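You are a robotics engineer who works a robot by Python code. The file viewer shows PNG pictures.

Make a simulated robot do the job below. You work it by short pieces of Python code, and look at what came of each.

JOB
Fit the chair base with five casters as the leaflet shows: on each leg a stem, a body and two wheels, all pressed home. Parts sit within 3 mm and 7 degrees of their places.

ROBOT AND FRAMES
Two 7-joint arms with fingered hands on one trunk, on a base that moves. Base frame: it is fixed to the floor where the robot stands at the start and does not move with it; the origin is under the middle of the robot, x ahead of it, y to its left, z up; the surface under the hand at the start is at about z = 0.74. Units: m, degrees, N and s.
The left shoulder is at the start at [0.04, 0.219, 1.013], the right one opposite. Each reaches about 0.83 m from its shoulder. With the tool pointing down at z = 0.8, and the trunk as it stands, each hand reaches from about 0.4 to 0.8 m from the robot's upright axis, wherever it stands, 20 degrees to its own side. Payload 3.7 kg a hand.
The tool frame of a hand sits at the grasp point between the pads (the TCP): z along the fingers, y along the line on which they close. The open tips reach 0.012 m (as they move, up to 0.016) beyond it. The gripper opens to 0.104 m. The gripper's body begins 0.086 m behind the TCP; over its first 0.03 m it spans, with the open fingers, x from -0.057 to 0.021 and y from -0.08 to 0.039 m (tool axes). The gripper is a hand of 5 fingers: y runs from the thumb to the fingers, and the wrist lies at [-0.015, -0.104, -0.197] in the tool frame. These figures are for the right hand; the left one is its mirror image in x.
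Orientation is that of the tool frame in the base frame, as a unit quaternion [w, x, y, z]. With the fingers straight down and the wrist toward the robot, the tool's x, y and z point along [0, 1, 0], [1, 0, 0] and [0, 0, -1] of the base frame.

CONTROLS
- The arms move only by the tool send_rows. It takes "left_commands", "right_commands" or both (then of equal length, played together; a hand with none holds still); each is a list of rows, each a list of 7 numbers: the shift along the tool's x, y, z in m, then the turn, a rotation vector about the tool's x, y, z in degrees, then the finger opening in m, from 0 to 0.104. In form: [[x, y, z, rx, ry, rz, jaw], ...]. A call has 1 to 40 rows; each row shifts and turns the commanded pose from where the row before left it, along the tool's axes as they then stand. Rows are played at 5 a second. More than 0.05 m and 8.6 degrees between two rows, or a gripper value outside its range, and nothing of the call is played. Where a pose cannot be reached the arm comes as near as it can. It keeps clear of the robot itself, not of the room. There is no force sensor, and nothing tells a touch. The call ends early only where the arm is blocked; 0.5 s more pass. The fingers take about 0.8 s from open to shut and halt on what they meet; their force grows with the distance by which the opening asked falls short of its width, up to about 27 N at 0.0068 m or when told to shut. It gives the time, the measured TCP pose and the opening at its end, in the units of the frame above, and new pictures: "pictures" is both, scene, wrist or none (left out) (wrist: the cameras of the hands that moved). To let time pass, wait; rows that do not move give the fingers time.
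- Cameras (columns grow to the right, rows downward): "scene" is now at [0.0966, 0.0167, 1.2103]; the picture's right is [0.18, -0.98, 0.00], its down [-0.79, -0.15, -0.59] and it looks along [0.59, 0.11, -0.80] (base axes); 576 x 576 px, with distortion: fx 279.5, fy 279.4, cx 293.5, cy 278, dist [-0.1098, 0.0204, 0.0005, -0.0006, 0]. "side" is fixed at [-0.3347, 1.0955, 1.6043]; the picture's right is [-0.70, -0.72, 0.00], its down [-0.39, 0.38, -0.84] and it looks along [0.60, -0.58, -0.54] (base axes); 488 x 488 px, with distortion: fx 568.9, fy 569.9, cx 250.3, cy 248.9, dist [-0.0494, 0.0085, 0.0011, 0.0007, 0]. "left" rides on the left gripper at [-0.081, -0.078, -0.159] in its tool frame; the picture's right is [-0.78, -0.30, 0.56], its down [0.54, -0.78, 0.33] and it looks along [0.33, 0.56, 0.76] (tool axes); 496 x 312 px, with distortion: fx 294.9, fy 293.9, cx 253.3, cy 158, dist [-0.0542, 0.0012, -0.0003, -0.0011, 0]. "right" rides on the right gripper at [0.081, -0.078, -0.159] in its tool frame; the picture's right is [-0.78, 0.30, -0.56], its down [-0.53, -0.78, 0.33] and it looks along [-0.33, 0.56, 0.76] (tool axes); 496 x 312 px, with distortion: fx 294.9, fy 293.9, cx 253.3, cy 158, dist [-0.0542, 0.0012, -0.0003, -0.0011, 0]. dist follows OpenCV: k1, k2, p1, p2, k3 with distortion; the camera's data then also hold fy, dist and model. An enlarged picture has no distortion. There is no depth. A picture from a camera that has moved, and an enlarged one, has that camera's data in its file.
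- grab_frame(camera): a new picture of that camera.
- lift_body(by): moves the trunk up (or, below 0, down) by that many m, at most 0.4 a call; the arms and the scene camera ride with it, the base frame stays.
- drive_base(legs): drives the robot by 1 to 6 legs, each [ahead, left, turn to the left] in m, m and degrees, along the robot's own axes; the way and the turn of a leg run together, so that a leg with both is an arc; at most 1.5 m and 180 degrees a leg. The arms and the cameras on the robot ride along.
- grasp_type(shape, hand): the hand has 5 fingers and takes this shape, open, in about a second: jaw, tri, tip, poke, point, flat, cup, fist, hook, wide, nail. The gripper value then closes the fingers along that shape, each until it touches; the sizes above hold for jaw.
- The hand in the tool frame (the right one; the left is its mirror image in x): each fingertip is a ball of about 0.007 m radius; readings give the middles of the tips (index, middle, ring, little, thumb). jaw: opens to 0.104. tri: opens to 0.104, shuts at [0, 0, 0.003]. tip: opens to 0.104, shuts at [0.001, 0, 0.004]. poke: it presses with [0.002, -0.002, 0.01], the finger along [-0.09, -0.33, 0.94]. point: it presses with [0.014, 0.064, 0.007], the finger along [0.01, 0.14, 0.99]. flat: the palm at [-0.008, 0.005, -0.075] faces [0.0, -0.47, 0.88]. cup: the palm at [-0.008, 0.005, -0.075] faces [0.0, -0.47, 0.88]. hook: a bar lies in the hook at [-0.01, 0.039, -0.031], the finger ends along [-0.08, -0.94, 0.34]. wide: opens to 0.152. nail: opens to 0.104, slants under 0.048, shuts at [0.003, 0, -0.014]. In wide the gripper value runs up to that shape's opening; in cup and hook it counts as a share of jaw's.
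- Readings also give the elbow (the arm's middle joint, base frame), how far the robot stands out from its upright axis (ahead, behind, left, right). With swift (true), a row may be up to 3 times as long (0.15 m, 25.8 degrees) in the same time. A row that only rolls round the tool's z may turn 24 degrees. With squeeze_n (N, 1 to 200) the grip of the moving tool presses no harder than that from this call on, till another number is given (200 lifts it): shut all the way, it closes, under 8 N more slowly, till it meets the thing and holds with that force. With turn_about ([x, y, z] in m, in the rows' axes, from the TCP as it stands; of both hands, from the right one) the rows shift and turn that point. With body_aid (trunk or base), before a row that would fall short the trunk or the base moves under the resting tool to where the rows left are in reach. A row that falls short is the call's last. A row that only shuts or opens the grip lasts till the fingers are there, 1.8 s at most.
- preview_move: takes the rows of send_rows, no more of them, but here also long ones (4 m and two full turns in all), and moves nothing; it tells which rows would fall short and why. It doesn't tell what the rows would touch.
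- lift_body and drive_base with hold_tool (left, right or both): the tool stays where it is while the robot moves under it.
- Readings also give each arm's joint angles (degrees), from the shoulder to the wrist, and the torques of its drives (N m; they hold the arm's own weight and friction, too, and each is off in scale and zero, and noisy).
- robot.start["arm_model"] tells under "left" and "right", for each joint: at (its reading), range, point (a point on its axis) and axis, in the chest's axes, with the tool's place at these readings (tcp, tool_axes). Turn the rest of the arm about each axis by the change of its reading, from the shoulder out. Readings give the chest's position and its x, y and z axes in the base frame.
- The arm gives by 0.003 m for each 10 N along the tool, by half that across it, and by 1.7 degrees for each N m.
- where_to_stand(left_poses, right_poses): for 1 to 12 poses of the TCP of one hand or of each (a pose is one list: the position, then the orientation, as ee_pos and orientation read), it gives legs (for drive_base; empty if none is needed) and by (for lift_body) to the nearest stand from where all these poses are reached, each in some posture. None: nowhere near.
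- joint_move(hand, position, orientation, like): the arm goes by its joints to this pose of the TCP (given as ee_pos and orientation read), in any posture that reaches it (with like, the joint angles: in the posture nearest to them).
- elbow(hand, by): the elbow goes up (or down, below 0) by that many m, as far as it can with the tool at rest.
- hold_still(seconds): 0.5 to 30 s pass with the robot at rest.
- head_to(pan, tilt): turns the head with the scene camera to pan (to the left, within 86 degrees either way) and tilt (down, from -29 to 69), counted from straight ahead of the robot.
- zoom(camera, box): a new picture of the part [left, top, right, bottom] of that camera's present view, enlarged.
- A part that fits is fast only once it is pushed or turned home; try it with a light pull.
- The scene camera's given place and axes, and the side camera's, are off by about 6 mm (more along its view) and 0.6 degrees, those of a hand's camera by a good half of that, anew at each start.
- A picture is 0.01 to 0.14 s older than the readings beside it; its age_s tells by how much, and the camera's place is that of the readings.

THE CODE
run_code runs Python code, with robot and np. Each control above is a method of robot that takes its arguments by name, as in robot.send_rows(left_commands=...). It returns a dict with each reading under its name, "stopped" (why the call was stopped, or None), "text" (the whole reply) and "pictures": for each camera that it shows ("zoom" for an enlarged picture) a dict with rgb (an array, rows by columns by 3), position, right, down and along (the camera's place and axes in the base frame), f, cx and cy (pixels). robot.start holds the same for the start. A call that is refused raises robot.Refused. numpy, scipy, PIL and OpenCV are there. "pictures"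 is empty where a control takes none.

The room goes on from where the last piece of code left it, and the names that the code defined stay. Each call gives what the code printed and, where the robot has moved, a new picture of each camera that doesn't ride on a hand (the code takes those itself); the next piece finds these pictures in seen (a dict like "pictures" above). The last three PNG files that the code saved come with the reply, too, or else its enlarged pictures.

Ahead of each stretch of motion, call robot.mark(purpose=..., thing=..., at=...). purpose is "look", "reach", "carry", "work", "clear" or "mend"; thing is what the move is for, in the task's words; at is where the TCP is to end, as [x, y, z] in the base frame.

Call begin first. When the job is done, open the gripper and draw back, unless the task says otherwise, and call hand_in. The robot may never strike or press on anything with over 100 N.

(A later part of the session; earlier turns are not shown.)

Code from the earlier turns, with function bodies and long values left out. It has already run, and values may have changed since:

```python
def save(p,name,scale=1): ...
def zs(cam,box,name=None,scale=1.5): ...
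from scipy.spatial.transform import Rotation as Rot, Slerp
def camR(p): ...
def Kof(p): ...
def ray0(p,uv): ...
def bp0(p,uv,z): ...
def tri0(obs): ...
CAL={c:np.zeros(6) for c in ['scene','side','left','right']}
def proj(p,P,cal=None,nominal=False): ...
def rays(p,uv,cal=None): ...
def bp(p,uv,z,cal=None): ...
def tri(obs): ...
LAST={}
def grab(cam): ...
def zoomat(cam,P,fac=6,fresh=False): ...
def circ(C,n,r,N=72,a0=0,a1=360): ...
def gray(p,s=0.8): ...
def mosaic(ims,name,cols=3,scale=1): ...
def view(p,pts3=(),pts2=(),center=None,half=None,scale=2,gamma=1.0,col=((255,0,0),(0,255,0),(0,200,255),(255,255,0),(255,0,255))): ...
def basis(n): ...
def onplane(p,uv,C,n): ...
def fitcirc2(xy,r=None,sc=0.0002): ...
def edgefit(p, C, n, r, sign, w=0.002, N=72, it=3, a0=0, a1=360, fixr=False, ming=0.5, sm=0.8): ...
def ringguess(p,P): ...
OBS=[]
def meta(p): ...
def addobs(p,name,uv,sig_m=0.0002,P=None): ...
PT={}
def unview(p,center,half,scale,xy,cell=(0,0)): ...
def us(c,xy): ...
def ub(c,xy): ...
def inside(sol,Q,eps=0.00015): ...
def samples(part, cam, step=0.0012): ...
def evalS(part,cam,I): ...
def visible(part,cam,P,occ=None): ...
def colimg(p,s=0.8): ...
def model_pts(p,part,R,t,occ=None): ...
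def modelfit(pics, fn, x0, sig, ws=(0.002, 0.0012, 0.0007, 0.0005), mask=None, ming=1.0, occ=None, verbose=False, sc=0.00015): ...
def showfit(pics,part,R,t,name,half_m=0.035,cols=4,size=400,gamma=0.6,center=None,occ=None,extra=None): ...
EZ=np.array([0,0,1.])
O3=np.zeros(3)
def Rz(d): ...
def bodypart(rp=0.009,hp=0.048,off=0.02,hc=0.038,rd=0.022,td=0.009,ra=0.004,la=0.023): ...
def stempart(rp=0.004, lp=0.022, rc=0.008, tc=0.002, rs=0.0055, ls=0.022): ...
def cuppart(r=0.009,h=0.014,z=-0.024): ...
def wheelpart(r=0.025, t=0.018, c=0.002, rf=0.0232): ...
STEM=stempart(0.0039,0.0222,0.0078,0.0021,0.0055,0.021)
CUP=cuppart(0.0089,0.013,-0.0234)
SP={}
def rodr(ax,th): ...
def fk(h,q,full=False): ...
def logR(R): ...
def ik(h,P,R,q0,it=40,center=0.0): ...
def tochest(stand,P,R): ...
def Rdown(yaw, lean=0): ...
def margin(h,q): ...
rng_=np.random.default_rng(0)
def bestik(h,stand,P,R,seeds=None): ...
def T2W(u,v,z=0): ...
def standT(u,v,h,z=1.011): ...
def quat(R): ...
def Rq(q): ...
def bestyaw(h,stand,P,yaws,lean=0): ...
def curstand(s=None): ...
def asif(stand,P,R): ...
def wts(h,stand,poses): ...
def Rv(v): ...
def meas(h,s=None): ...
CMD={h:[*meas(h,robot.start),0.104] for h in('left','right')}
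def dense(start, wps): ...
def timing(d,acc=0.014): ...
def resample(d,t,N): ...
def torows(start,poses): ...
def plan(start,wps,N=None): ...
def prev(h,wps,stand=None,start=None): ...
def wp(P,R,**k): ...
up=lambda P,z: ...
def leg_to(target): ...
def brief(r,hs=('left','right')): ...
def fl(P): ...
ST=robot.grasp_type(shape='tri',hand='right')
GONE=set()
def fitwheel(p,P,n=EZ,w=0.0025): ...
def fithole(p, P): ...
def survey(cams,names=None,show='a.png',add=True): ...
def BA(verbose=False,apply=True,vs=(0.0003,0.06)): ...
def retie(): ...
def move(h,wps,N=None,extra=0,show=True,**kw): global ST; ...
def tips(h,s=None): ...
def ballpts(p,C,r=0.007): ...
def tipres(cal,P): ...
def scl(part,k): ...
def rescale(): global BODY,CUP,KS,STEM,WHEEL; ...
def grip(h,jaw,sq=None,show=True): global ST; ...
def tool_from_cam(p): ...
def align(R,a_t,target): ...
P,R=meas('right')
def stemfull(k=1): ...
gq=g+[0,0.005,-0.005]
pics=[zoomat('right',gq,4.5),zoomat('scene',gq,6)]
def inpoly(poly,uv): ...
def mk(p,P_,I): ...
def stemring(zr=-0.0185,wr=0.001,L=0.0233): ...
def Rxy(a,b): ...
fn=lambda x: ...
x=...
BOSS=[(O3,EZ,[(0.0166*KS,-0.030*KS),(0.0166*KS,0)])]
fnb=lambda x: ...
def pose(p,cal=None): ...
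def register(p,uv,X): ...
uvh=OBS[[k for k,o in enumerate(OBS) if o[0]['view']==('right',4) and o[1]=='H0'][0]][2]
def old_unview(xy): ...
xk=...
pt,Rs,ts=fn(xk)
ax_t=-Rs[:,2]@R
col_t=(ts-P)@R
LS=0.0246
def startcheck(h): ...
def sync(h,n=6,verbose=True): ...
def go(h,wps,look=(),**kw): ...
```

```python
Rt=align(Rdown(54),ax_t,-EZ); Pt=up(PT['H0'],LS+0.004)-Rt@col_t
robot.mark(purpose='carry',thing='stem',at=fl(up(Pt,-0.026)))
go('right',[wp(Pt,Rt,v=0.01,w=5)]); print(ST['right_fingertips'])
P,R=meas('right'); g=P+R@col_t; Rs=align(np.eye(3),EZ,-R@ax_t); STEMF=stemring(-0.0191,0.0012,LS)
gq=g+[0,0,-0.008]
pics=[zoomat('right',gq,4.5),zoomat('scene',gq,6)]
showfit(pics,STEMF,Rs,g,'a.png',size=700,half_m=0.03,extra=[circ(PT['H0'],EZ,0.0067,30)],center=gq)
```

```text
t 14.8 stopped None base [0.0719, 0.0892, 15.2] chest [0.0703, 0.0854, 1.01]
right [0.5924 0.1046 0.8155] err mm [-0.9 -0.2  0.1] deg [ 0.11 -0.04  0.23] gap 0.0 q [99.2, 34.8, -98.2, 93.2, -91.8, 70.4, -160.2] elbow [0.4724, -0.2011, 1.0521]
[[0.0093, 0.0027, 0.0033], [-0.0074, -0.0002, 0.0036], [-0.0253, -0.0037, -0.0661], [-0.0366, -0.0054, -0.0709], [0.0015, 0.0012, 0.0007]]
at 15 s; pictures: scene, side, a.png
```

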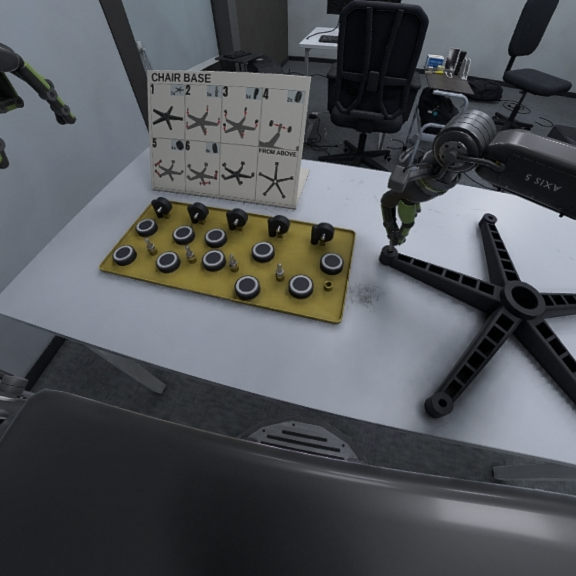

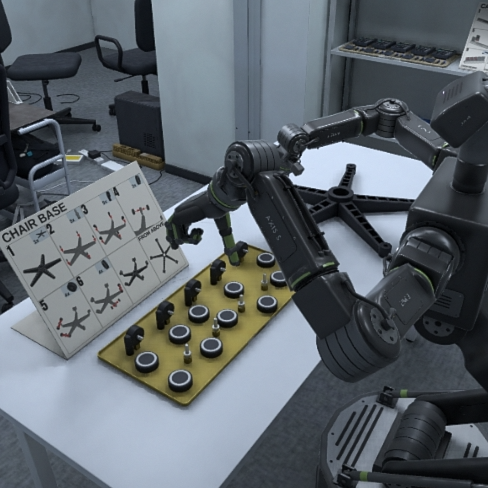

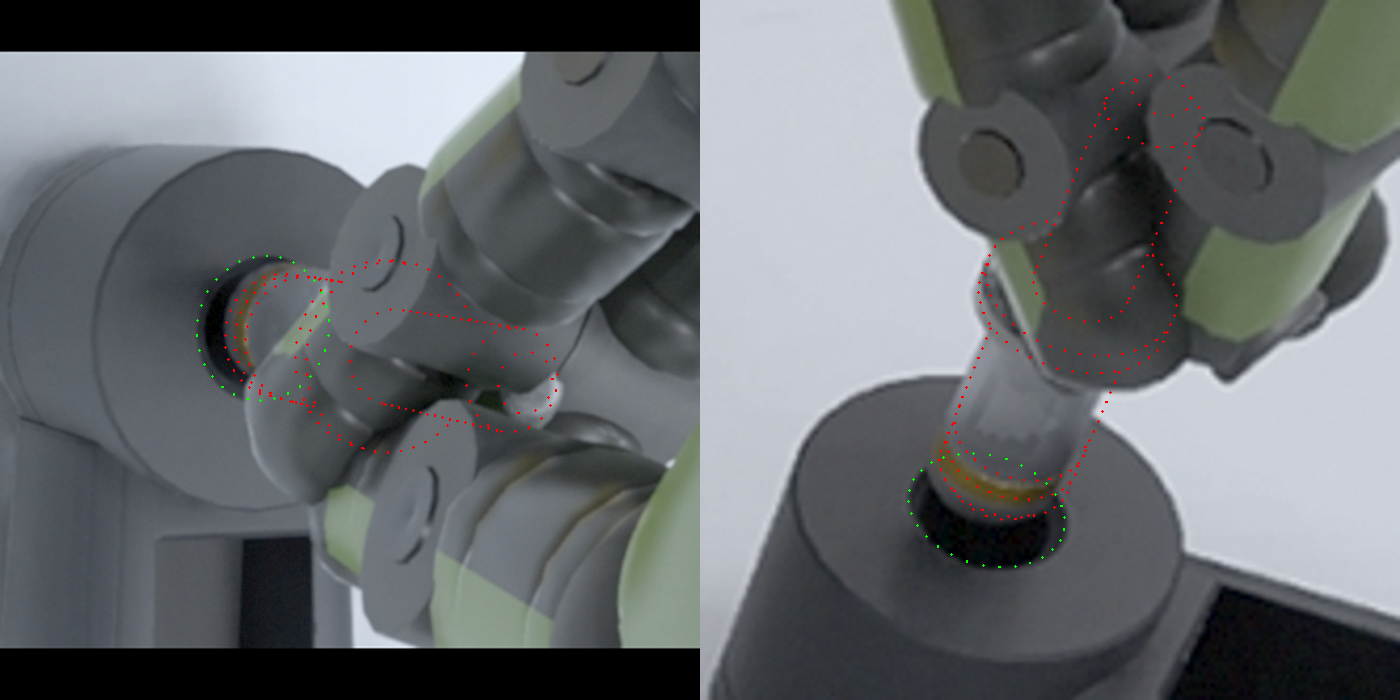

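```python
P0,R0_=CMD['right'][:2]; d=np.array([0.0002,-0.0007,0])
Rn=Rv(np.radians([-0.8,-0.5,0]))@R0_
bot=P0+R0_@(col_t+ax_t*LS); P1=bot+d-Rn@(col_t+ax_t*LS)
robot.mark(purpose='work',thing='stem',at=fl(up(P1,-0.027)))
tq0=np.array(ST['right_joint torques'])
go('right',[wp(up(P1,-0.002),Rn,v=0.004,r=0.001),wp(up(P1,-0.019),Rn,v=0.004)]); print(ST['right_fingertips'],np.array(ST['right_joint torques'])-tq0)
P,R=meas('right'); g=P+R@col_t; Rs=align(np.eye(3),EZ,-R@ax_t)
gq=up(PT['H0'],0.008)
pics=[zoomat('right',gq,4.5),zoomat('scene',gq,6)]
showfit(pics,STEMF,Rs,g,'a.png',size=600,half_m=0.03,extra=[circ(PT['H0'],EZ,0.0167,50)],center=gq)
```

```text
t 16.4 stopped None base [0.0719, 0.0892, 15.2] chest [0.0699, 0.0853, 1.01]
right [0.5925 0.1067 0.798 ] err mm [-0.7  2.1  1.5] deg [0.28 0.05 0.19] gap 0.0 q [97.8, 34.2, -99.1, 93.3, -93.9, 69.3, -159.2] elbow [0.4704, -0.195, 1.0467]
[[0.0082, 0.0012, 0.0025], [-0.0074, -0.0002, 0.0036], [-0.0253, -0.0037, -0.0661], [-0.0366, -0.0054, -0.0709], [0.0015, 0.0012, 0.0007]] [-2.29 -1.14 -1.45  0.04  0.15  0.14  0.01]
at 16 s; pictures: scene, side, a.png
```

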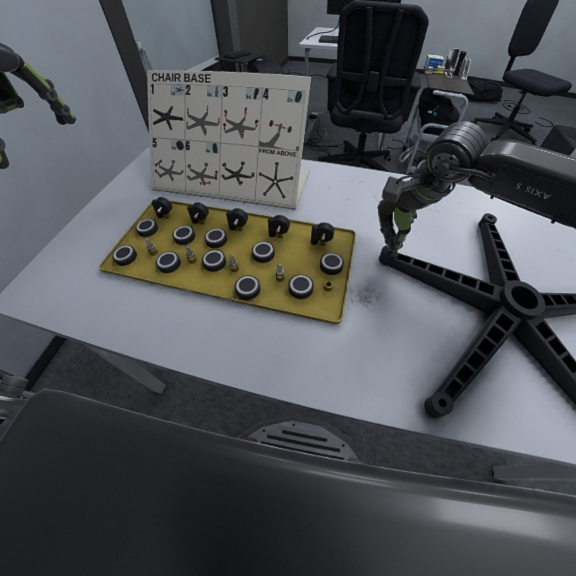

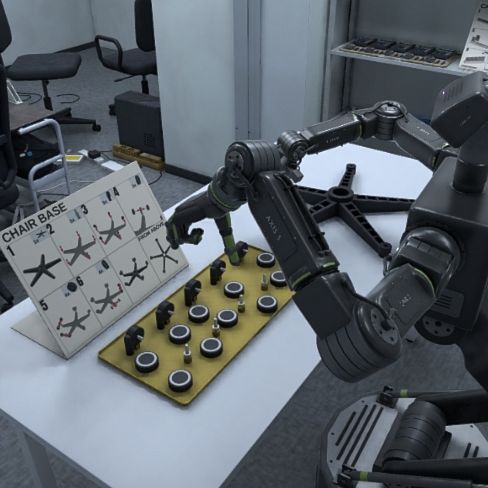

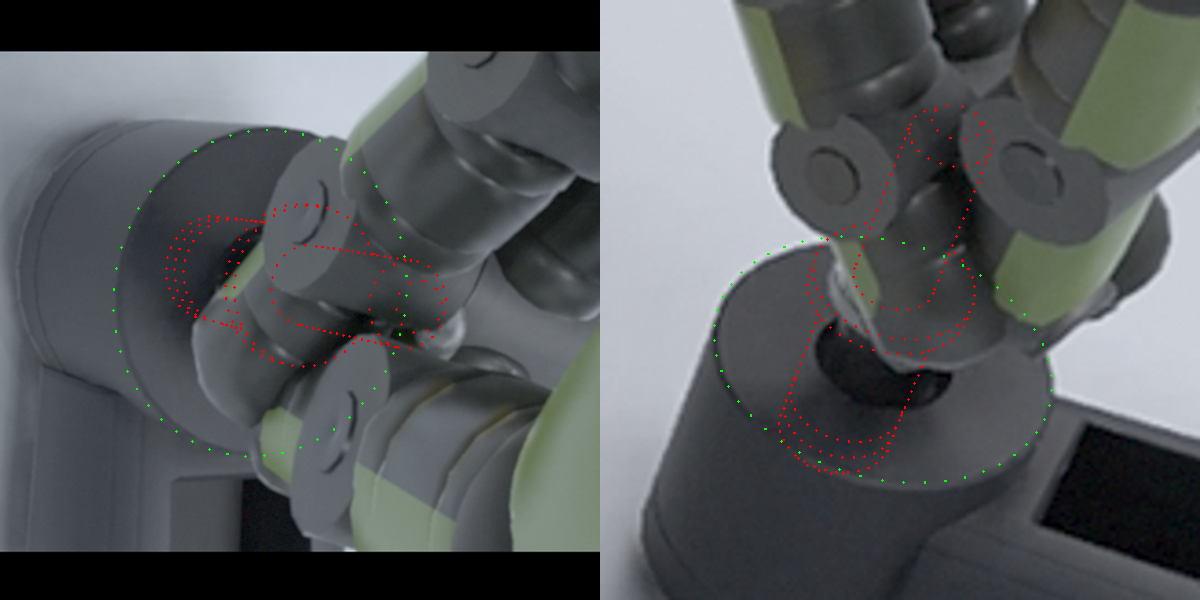

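```python
def force(h,tq0,s=None):
    s=s or ST; q=s[h+'_joint angles']; p,Rc,pts,axs=fk(h,q,True); J=np.cross(axs,p-pts); dt=np.array(s[h+'_joint torques'])-tq0
    F=np.linalg.lstsq(J,dt,rcond=None)[0]; return np.array(s['chest axes']).T@F
tq1=np.array(ST['right_joint torques'])
go('right',[wp(CMD['right'][0]+[0,-0.0005,-0.012],Rn,v=0.003)]); print(ST['right_fingertips'],'F',force('right',tq1))
gq=up(PT['H0'],0.008)
pics=[zoomat('right',gq,4.5),zoomat('scene',gq,6)]
showfit(pics,STEM[:2],np.eye(3),up(PT['H0'],0.0021),'a.png',size=600,half_m=0.03,extra=[circ(PT['H0'],EZ,0.0167,50)],center=gq)
```

```text
t 17.9 stopped None base [0.0719, 0.0892, 15.2] chest [0.0697, 0.0874, 1.0096]
right [0.5936 0.1053 0.7934] err mm [0.4 1.2 8.9] deg [ 0.43 -0.25  0.12] gap 0.0 q [97.0, 34.4, -99.3, 93.4, -94.8, 68.4, -159.0] elbow [0.4719, -0.2004, 1.0411]
[[0.0079, 0.0007, 0.0032], [-0.0074, -0.0002, 0.0036], [-0.0253, -0.0037, -0.0661], [-0.0366, -0.0054, -0.0709], [0.0018, -0.0011, 0.002]] F [  1.625    1.1614 -10.519 ]
at 18 s; pictures: scene, side, a.png
```

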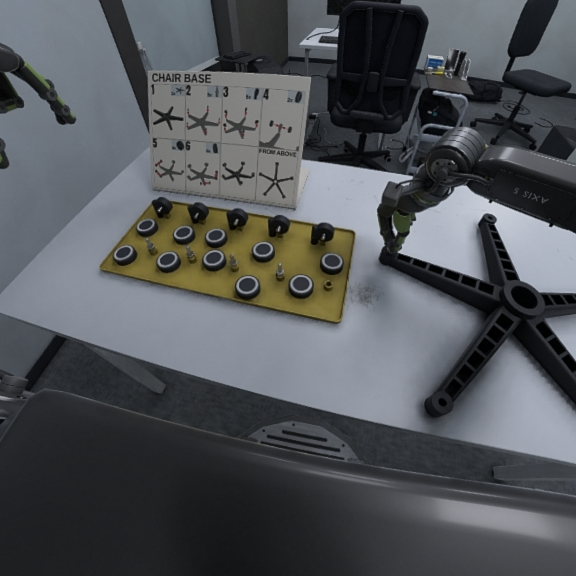

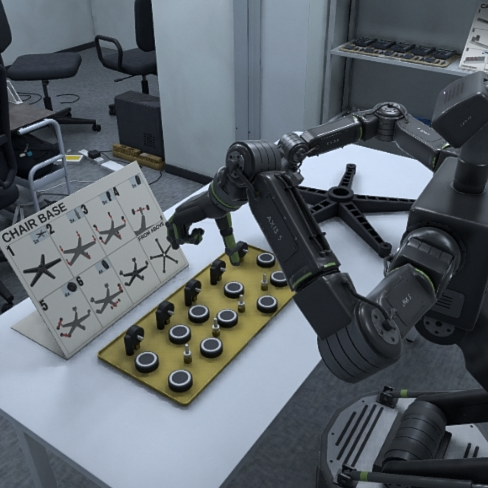

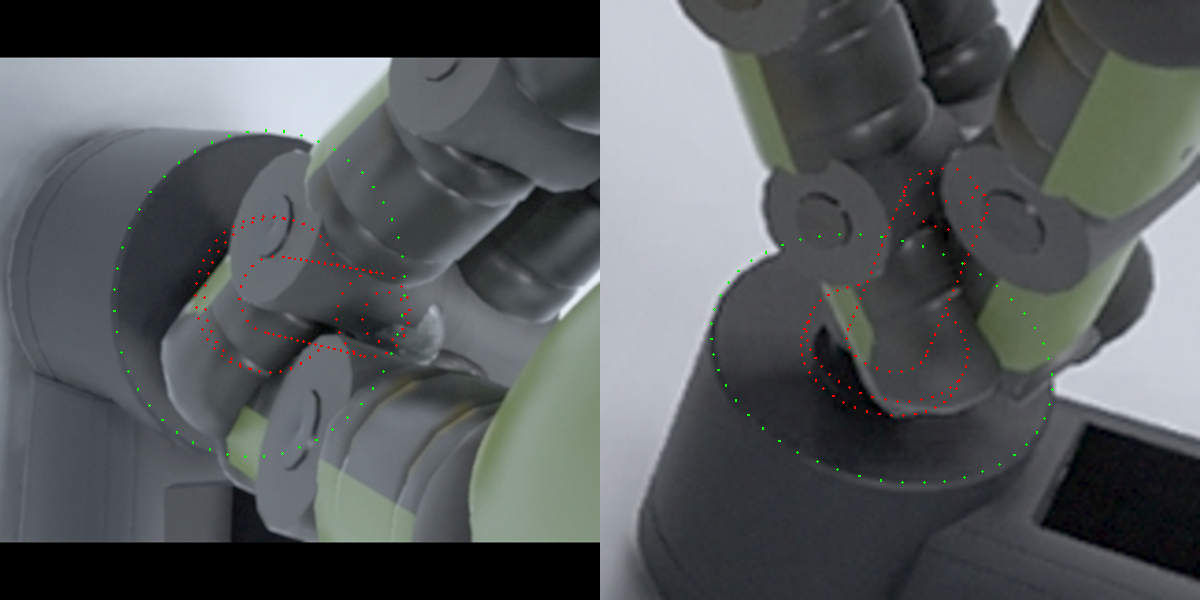

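```python
go('right',[wp(CMD['right'][0]+[0.0004,0.0006,-0.007],Rn,v=0.002)]); print(ST['right_fingertips'],'F',force('right',tq1))
pics=[zoomat('right',gq,4.5),zoomat('scene',gq,6)]
showfit(pics,STEM[:2],np.eye(3),up(PT['H0'],0.0021),'a.png',size=600,half_m=0.03,extra=[circ(PT['H0'],EZ,0.0167,50)],center=gq)
```

```text
t 19.0 stopped None base [0.0719, 0.0892, 15.2] chest [0.0696, 0.0874, 1.0095]
right [0.5932 0.1062 0.7852] err mm [-0.4  1.5  7.7] deg [ 0.32 -0.22  0.12] gap 0.0 q [96.2, 34.3, -99.6, 93.2, -95.4, 67.7, -159.0] elbow [0.4743, -0.1963, 1.0391]
[[0.0075, -0.0005, 0.0018], [-0.0077, -0.0008, 0.0031], [-0.0253, -0.0037, -0.0661], [-0.0366, -0.0054, -0.0709], [0.0004, -0.0004, 0.0021]] F [  1.5206   0.3728 -10.2171]
at 19 s; pictures: scene, side, a.png
```

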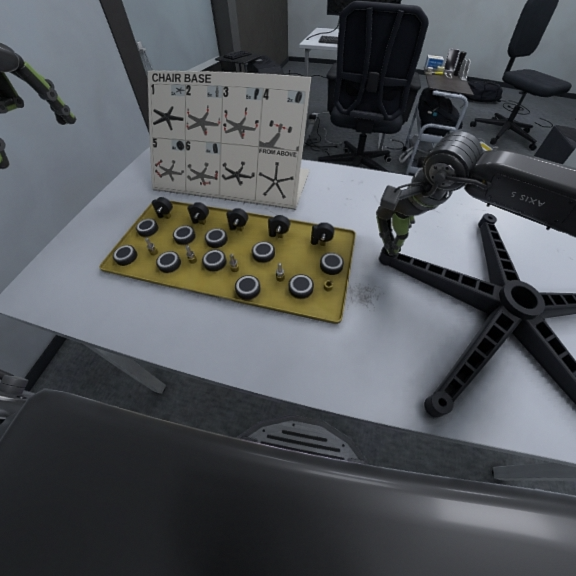

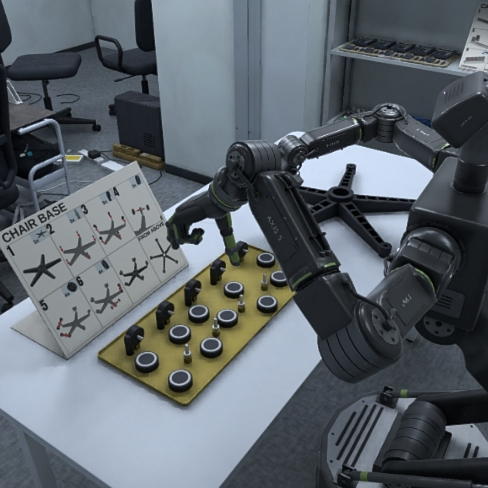

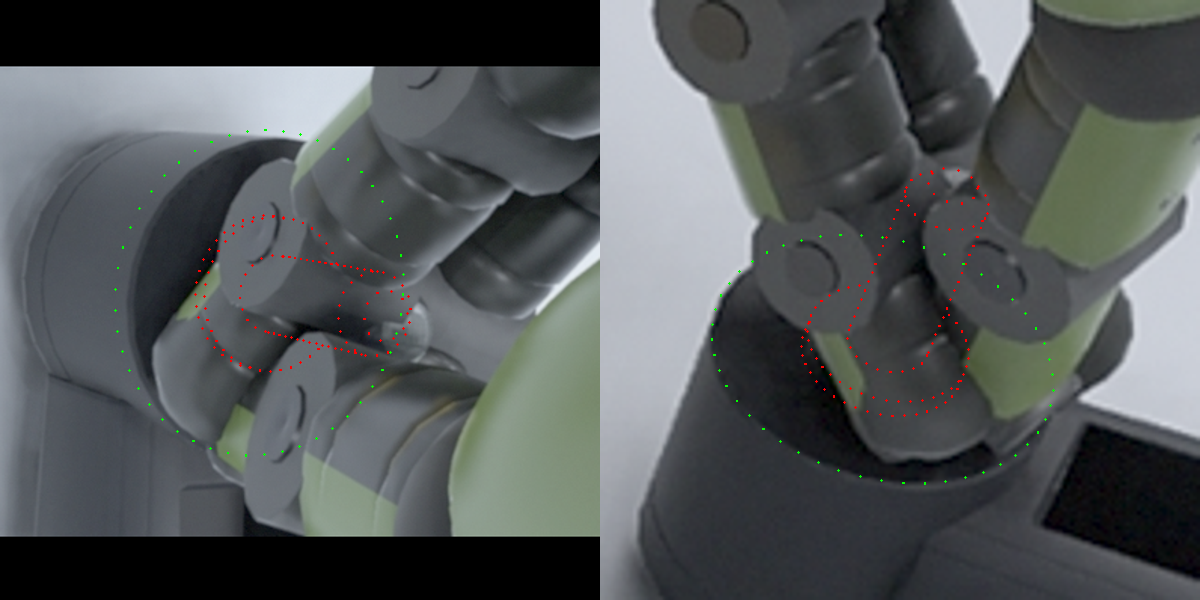

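```python
P,R=meas('right'); yh=R[:,1]*[1,1,0]; yh/=np.linalg.norm(yh)
robot.mark(purpose='clear',thing='stem',at=fl(up(P,0.05)))
go('right',[wp(up(P,0.001),Rn,v=0.005,r=0.002),wp(up(P,0.006)-yh*0.005,Rn,jaw=0.006,v=0.004,r=0.003),wp(up(P,0.026)-yh*0.007,Rn,jaw=0.008,v=0.005,r=0.005),wp(up(P,0.05)-yh*0.007,Rn,jaw=0.024,v=0.02)]); print(ST['right_fingertips'])
pics=[zoomat('right',gq,4.5),zoomat('scene',gq,6)]
showfit(pics,STEM[:2],np.eye(3),up(PT['H0'],0.0021),'a.png',size=600,half_m=0.03,extra=[circ(PT['H0'],EZ,0.0167,50)],center=gq,gamma=0.7)
```

```text
t 21.4 stopped None base [0.0719, 0.0892, 15.2] chest [0.0708, 0.0883, 1.0098]
right [0.5899 0.1008 0.8352] err mm [0.9 0.2 0. ] deg [-0.02  0.27  0.14] gap 0.0232 q [100.9, 35.2, -96.8, 94.1, -90.9, 73.4, -159.9] elbow [0.4708, -0.2016, 1.0566]
[[0.0087, 0.0188, 0.0046], [-0.0088, 0.0192, 0.0039], [-0.0256, -0.0063, -0.0559], [-0.0372, -0.0083, -0.0625], [0.0006, -0.0203, 0.0033]]
at 21 s; pictures: scene, side, a.png
```

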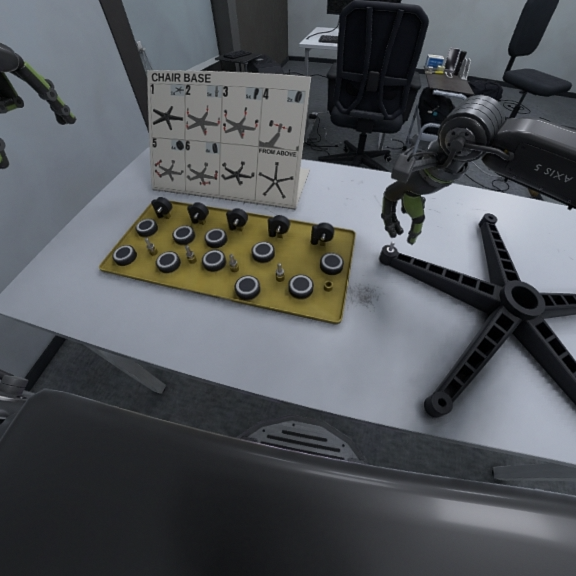

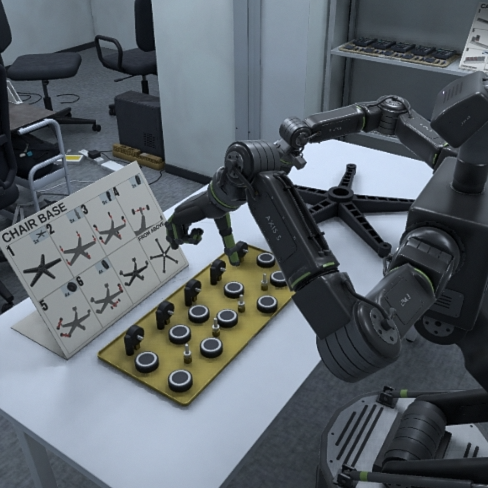

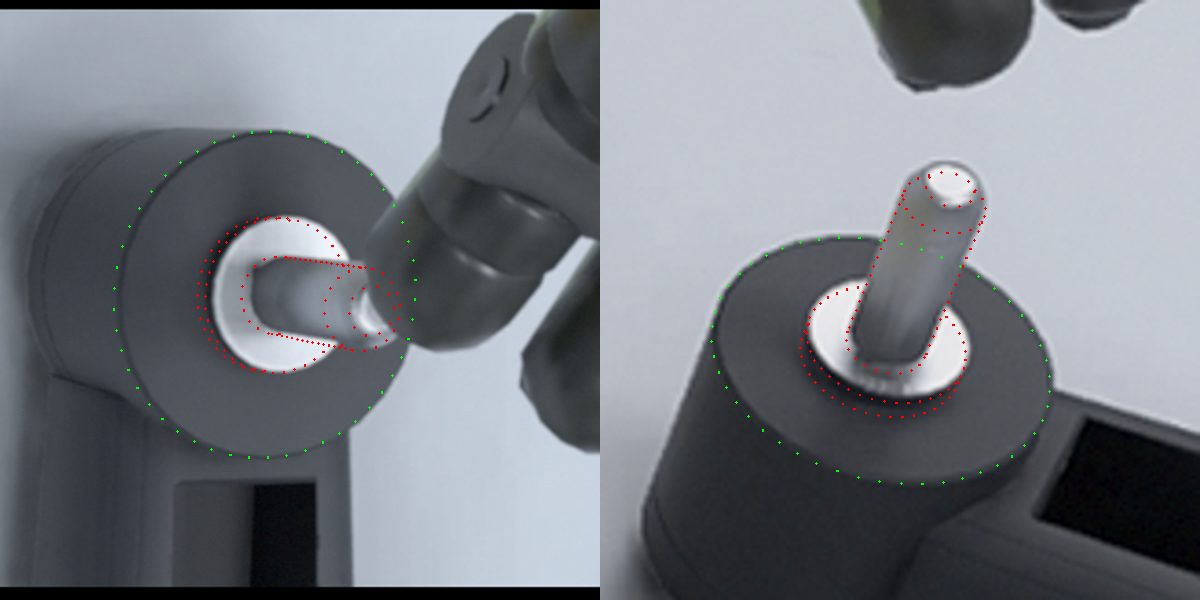

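```python
def seat(i,cams=('scene',),name='a.png',z0=0.003):
    H=PT['H%d'%i]; pics=[zoomat(c,up(H,0.008),6 if c in('scene','side') else 4.5) for c in cams]; ims=[]; out=[]
    for p in pics:
        fn=lambda x:(BOSS+[(np.array([0,0,x[2]]),a,pr) for o,a,pr in [STEM[0],(O3,EZ,[(0.0079,-0.0001),(0.0079,0)])]],np.eye(3),np.r_[x[:2],H[2]])
        x,sd,dat=modelfit([p],fn,[*H[:2],z0],[.002,.002,.003],ws=(0.0015,0.001,0.0005),mask=lambda p,P_,I:~((I[:,0]==0)&(I[:,1]==0)&(I[:,2]==0)))
        print(p['cam'],'leg',i,'dxy',np.round((x[:2]-H[:2])*1000,2),'collar top above boss %.2f mm'%(x[2]*1000)); out.append(x)
        ims+=showfit([p],*fn(x),None,size=500,half_m=0.026,gamma=0.6,center=up(H,0.006))
    if name: mosaic(ims,name)
    return out
seat(0,('scene','right'))
p=zoomat('side',SP[3],6,True); view(p,center=SP[3],half=70,scale=5,gamma=0.8).save('b.png')
p=zoomat('scene',up(PT['H0'],0.004),6); view(p,center=up(PT['H0'],0.004),half=45,scale=8,gamma=0.45).save('c.png')
```

```text
scene leg 0 dxy [0.38 0.02] collar top above boss 2.94 mm
right leg 0 dxy [0.6 0.2] collar top above boss 2.73 mm
at 21 s; pictures: a.png, b.png, c.png
```

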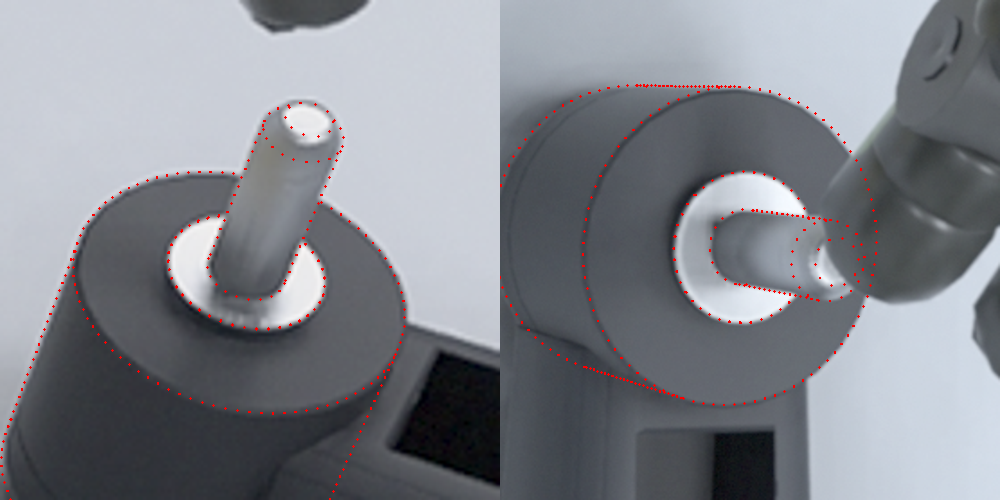

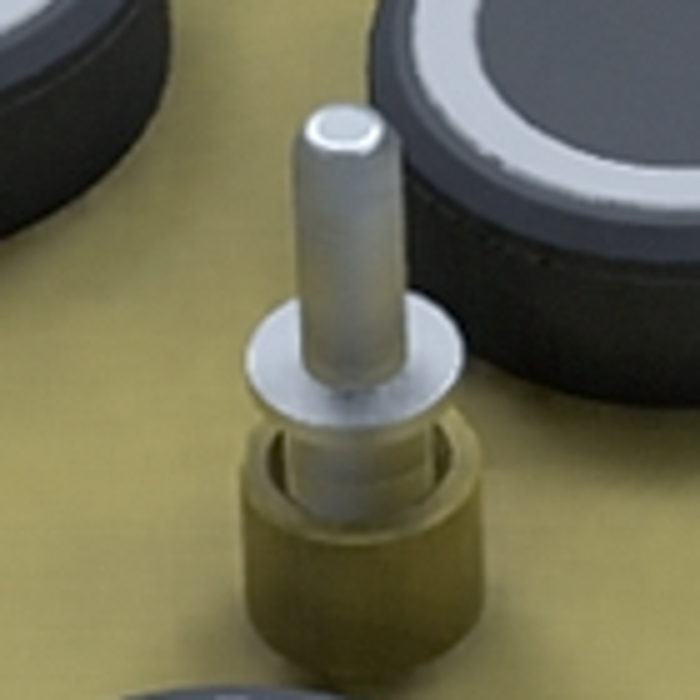

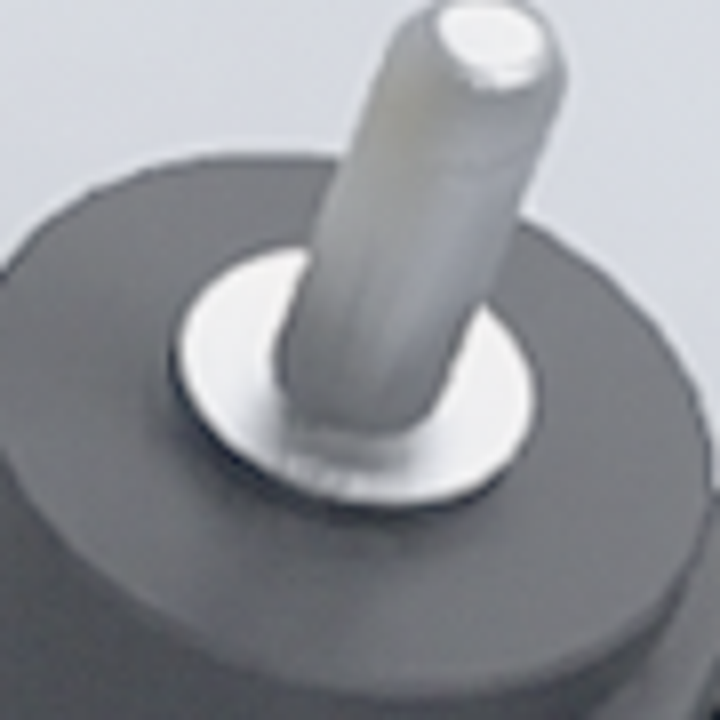

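```python
GONE.add('H0')
w=[wp(up(SP[1],0.075)+[0.06,-0.08,0],Rdown(52,-7),r=0.08),wp(up(SP[1],0.05),Rdown(50),jaw=0.03)]
robot.mark(purpose='reach',thing='stem',at=fl(up(SP[1],0.012)))
go('right',w,look=[wp(up(SP[1],0.012),Rdown(50))])
def shape(h,s):
    global ST
    ST=robot.grasp_type(shape=s,hand=h); CMD[h][2]=0.104; LAST.clear(); print(ST[h+'_finger_gap'],ST[h+'_fingertips'])
shape('right','tip')
survey(['right'],show=None)
def locstem(h,i,name='a.png',cams=None):
    out=[];ims=[]
    for c in cams or (h,'scene'):
        p=zoomat(c,SP[i],4 if c==h else 6)
        x,sd,dat=modelfit([p],lambda x:(STEM+CUP,np.eye(3),np.r_[x,SP[i][2]]),SP[i][:2],[.001]*2,ws=(0.002,0.001,0.0005)); print(c,'stem',i,np.round((x-SP[i][:2])*1000,2)); out.append(np.r_[x,SP[i][2]])
        ims+=showfit([p],STEM+CUP,np.eye(3),out[-1],None,size=400,gamma=0.9)
    if name: mosaic(ims,name)
    return out
locstem('right',1); save(LAST['right'],'b.png',2)
```

```text
t 23.6 stopped None base [0.0719, 0.0892, 15.2] chest [0.07, 0.0888, 1.0107]
right [0.4475 0.2988 0.8168] err mm [-0.7 -0.3 -1.1] deg [-0.18  0.19 -0.09] gap 0.0281 q [97.6, 11.0, -96.8, 107.6, -119.3, 67.1, -109.0] elbow [0.4833, -0.0702, 1.0529]
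0.0996 [[0.0014, 0.0546, 0.0027], [-0.0085, -0.0031, -0.0429], [-0.0256, -0.0063, -0.0559], [-0.0372, -0.0083, -0.0625], [-0.0005, -0.0585, 0.0021]]
right W2 [2.04 1.47] | right W3 [1.21 1.36] | right W4 [2.01 2.67] | right W5 [1.5  2.35] | 
right stem 1 [1.59 0.8 ]
scene stem 1 [ 0.03 -0.18]
at 25 s; pictures: scene, side, a.png, b.png
```

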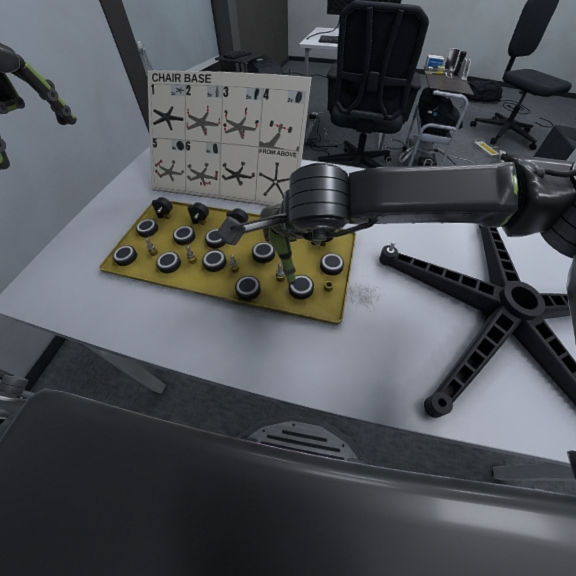

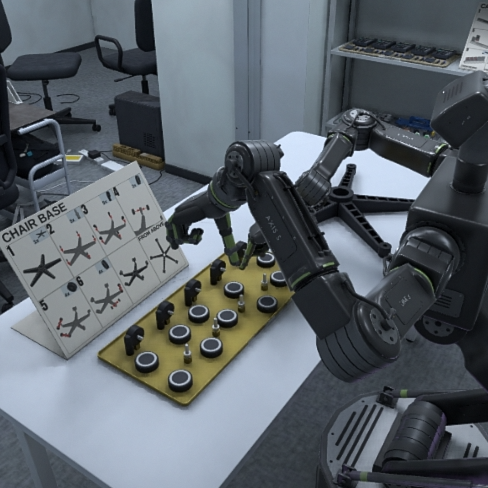

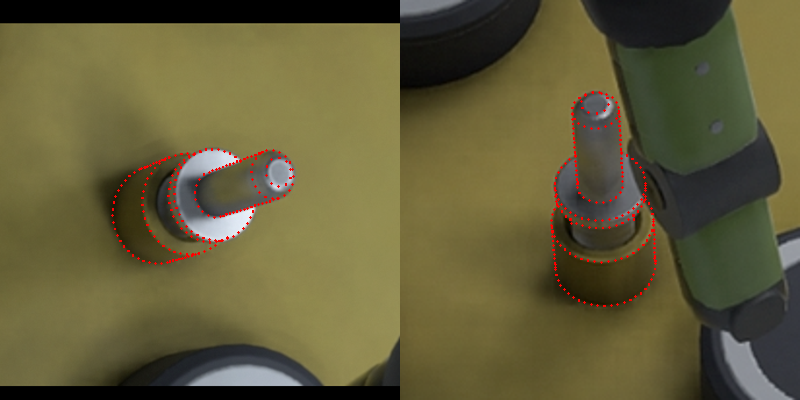

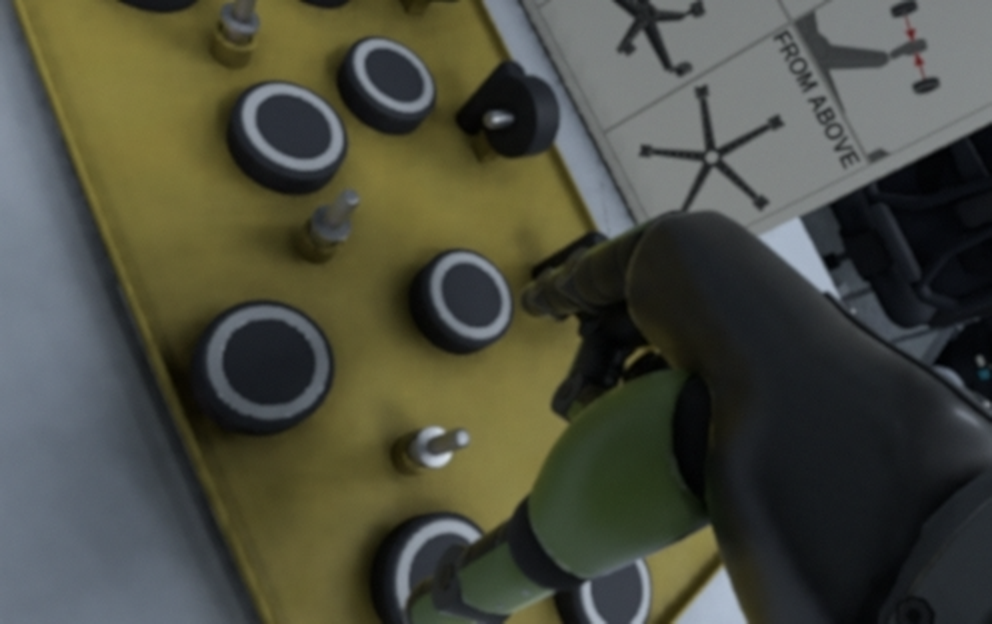

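```python
S=locstem('right',1,None,('right',))[0]
R=CMD['right'][1]; P,_=meas('right')
G=up(S,0.0125)-R@[0.0004,-0.0005,0]+0.5*(CMD['right'][0]-P)*[1,1,0]
go('right',[wp(up(G,0.022),R,jaw=0.04,r=0.008),wp(G,R,v=0.015,jaw=0.02)])
def intool(h,X): P,R=meas(h); return (X-P)@R
def stem_now(h,S,name='a.png'):
    p=zoomat(h,up(S,0.008),4.5)
    x,sd,dat=modelfit([p],lambda x:(STEM[:2],np.eye(3),np.r_[x,S[2]]),S[:2],[.001]*2,ws=(0.002,0.001,0.0005)); X=np.r_[x,S[2]]
    T=tips(h); im=showfit([p],STEM[:2],np.eye(3),X,name,size=600,gamma=0.7,extra=[T[[0,4]]],half_m=0.03)
    print('stem in tool',np.round(intool(h,X)*1000,1),'tips',np.round(np.array(ST[h+'_fingertips'])[[0,4]]*1000,1).tolist()); return X
X=stem_now('right',S)
```

```text
right stem 1 [1.59 0.8 ]
t 26.2 stopped None base [0.0719, 0.0892, 15.2] chest [0.0701, 0.0887, 1.0107]
right [0.4495 0.3012 0.7805] err mm [-1.1  0.9  0.1] deg [-0.18  0.19 -0.09] gap 0.0239 q [93.8, 10.4, -99.9, 106.5, -124.4, 64.9, -107.6] elbow [0.4801, -0.067, 1.0284]
stem in tool [-0.8 -2.8 12.6] tips [[1.4, 16.2, 3.6], [0.1, -20.1, 2.6]]
at 26 s; pictures: scene, side, a.png
```

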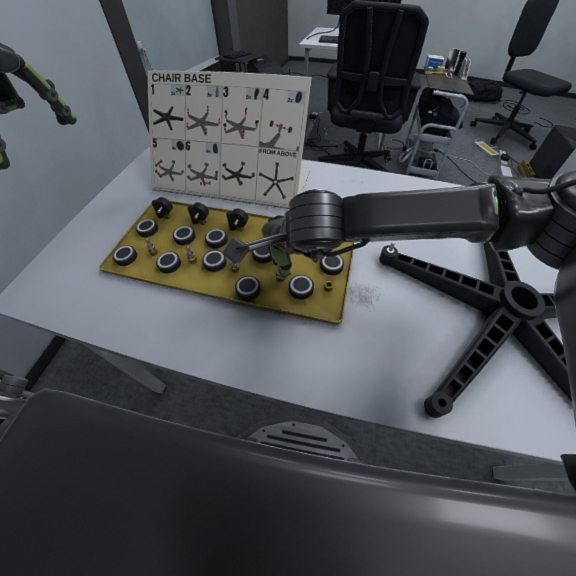

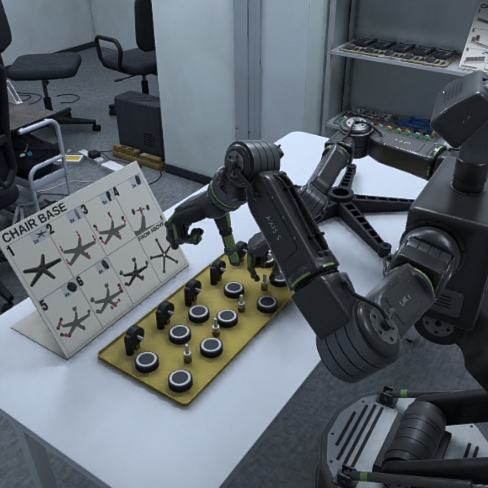

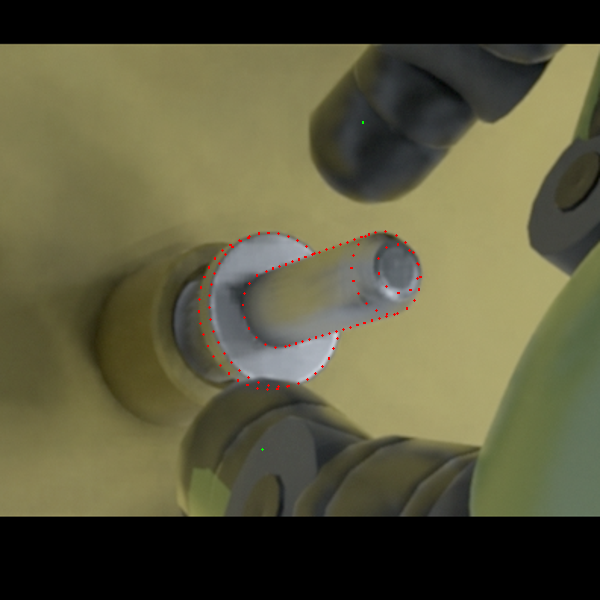

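```python
go('right',[wp(CMD['right'][0]+R@[-0.0016,-0.0012,0],R,jaw=0.014)])
X=stem_now('right',X,None)
grip('right',0,10)
p=zoomat('right',up(X,0.008),4.5); showfit([p],STEM[:2],np.eye(3),X,'a.png',size=600,gamma=0.7,half_m=0.03)
```

```text
t 26.9 stopped None base [0.0719, 0.0892, 15.2] chest [0.0701, 0.0886, 1.0107]
right [0.4514 0.2986 0.7801] err mm [ 0.4  0.2 -0.3] deg [-0.18  0.19 -0.09] gap 0.0182 q [93.9, 10.9, -100.0, 107.1, -124.5, 64.9, -107.4] elbow [0.4808, -0.0685, 1.0292]
stem in tool [ 1.7 -1.2 12.2] tips [[0.9, 13.5, 3.0], [0.4, -16.2, 1.7]]
t 27.8 stopped None base [0.0719, 0.0892, 15.2] chest [0.0701, 0.0887, 1.0107]
right [0.4515 0.2989 0.7804] err mm [ 0.5  0.5 -0. ] deg [-0.18  0.19 -0.09] gap 0.009 q [93.9, 10.9, -99.9, 107.0, -124.5, 65.0, -107.5] elbow [0.4808, -0.0685, 1.0292]
[[0.0019, 0.0082, 0.0029], [-0.0094, -0.0039, -0.0532], [-0.0258, -0.0071, -0.0614], [-0.036, -0.0075, -0.0657], [0.0003, -0.0108, 0.0025]]
at 28 s; pictures: scene, side, a.png
```

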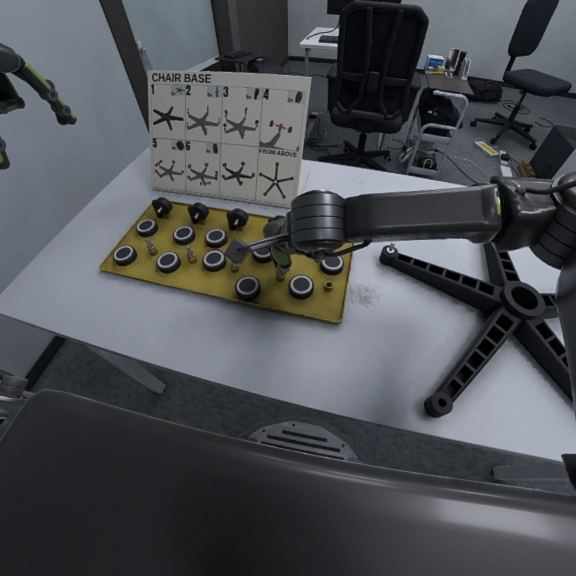

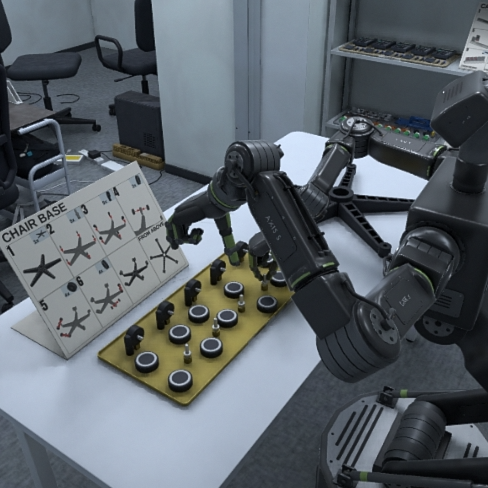

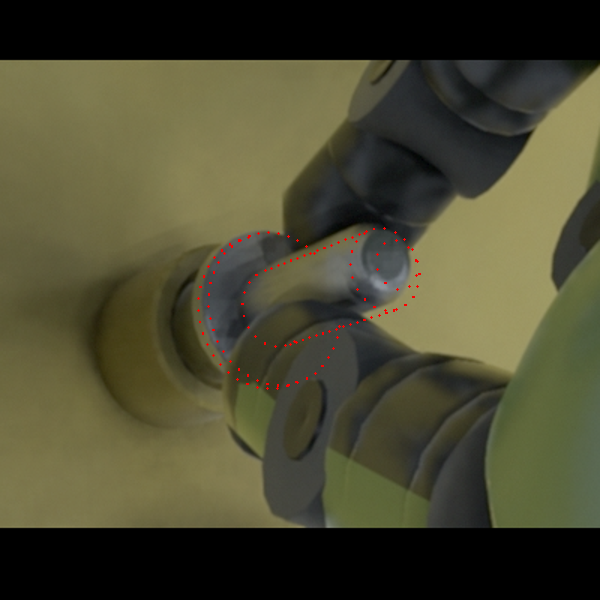

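```python
robot.mark(purpose='carry',thing='stem',at=fl(up(PT['H1'],0.04)))
go('right',[wp(up(CMD['right'][0],0.02),CMD['right'][1],v=0.012,r=0.004),wp(up(CMD['right'][0],0.06),CMD['right'][1],v=0.03)])
print(ST['right_fingertips'])
P,R=meas('right'); g=P+R@[0.002,-0.001,0.0125]
pics=[zoomat('right',g,4.5),zoomat('scene',g,6)]
showfit(pics,STEMF,np.eye(3),g,'a.png',size=650,gamma=0.7,half_m=0.032)
```

```text
t 29.2 stopped None base [0.0719, 0.0892, 15.2] chest [0.0701, 0.0887, 1.0107]
right [0.4507 0.2981 0.8394] err mm [-0.3 -0.3 -1. ] deg [-0.18  0.19 -0.09] gap 0.0082 q [99.8, 11.5, -94.8, 107.1, -115.7, 68.0, -111.1] elbow [0.4787, -0.0725, 1.0614]
[[0.001, 0.0088, 0.0026], [-0.0096, -0.0034, -0.056], [-0.0249, -0.0048, -0.0646], [-0.0379, -0.006, -0.0687], [0.0009, -0.0105, 0.0028]]
at 29 s; pictures: scene, side, a.png
```

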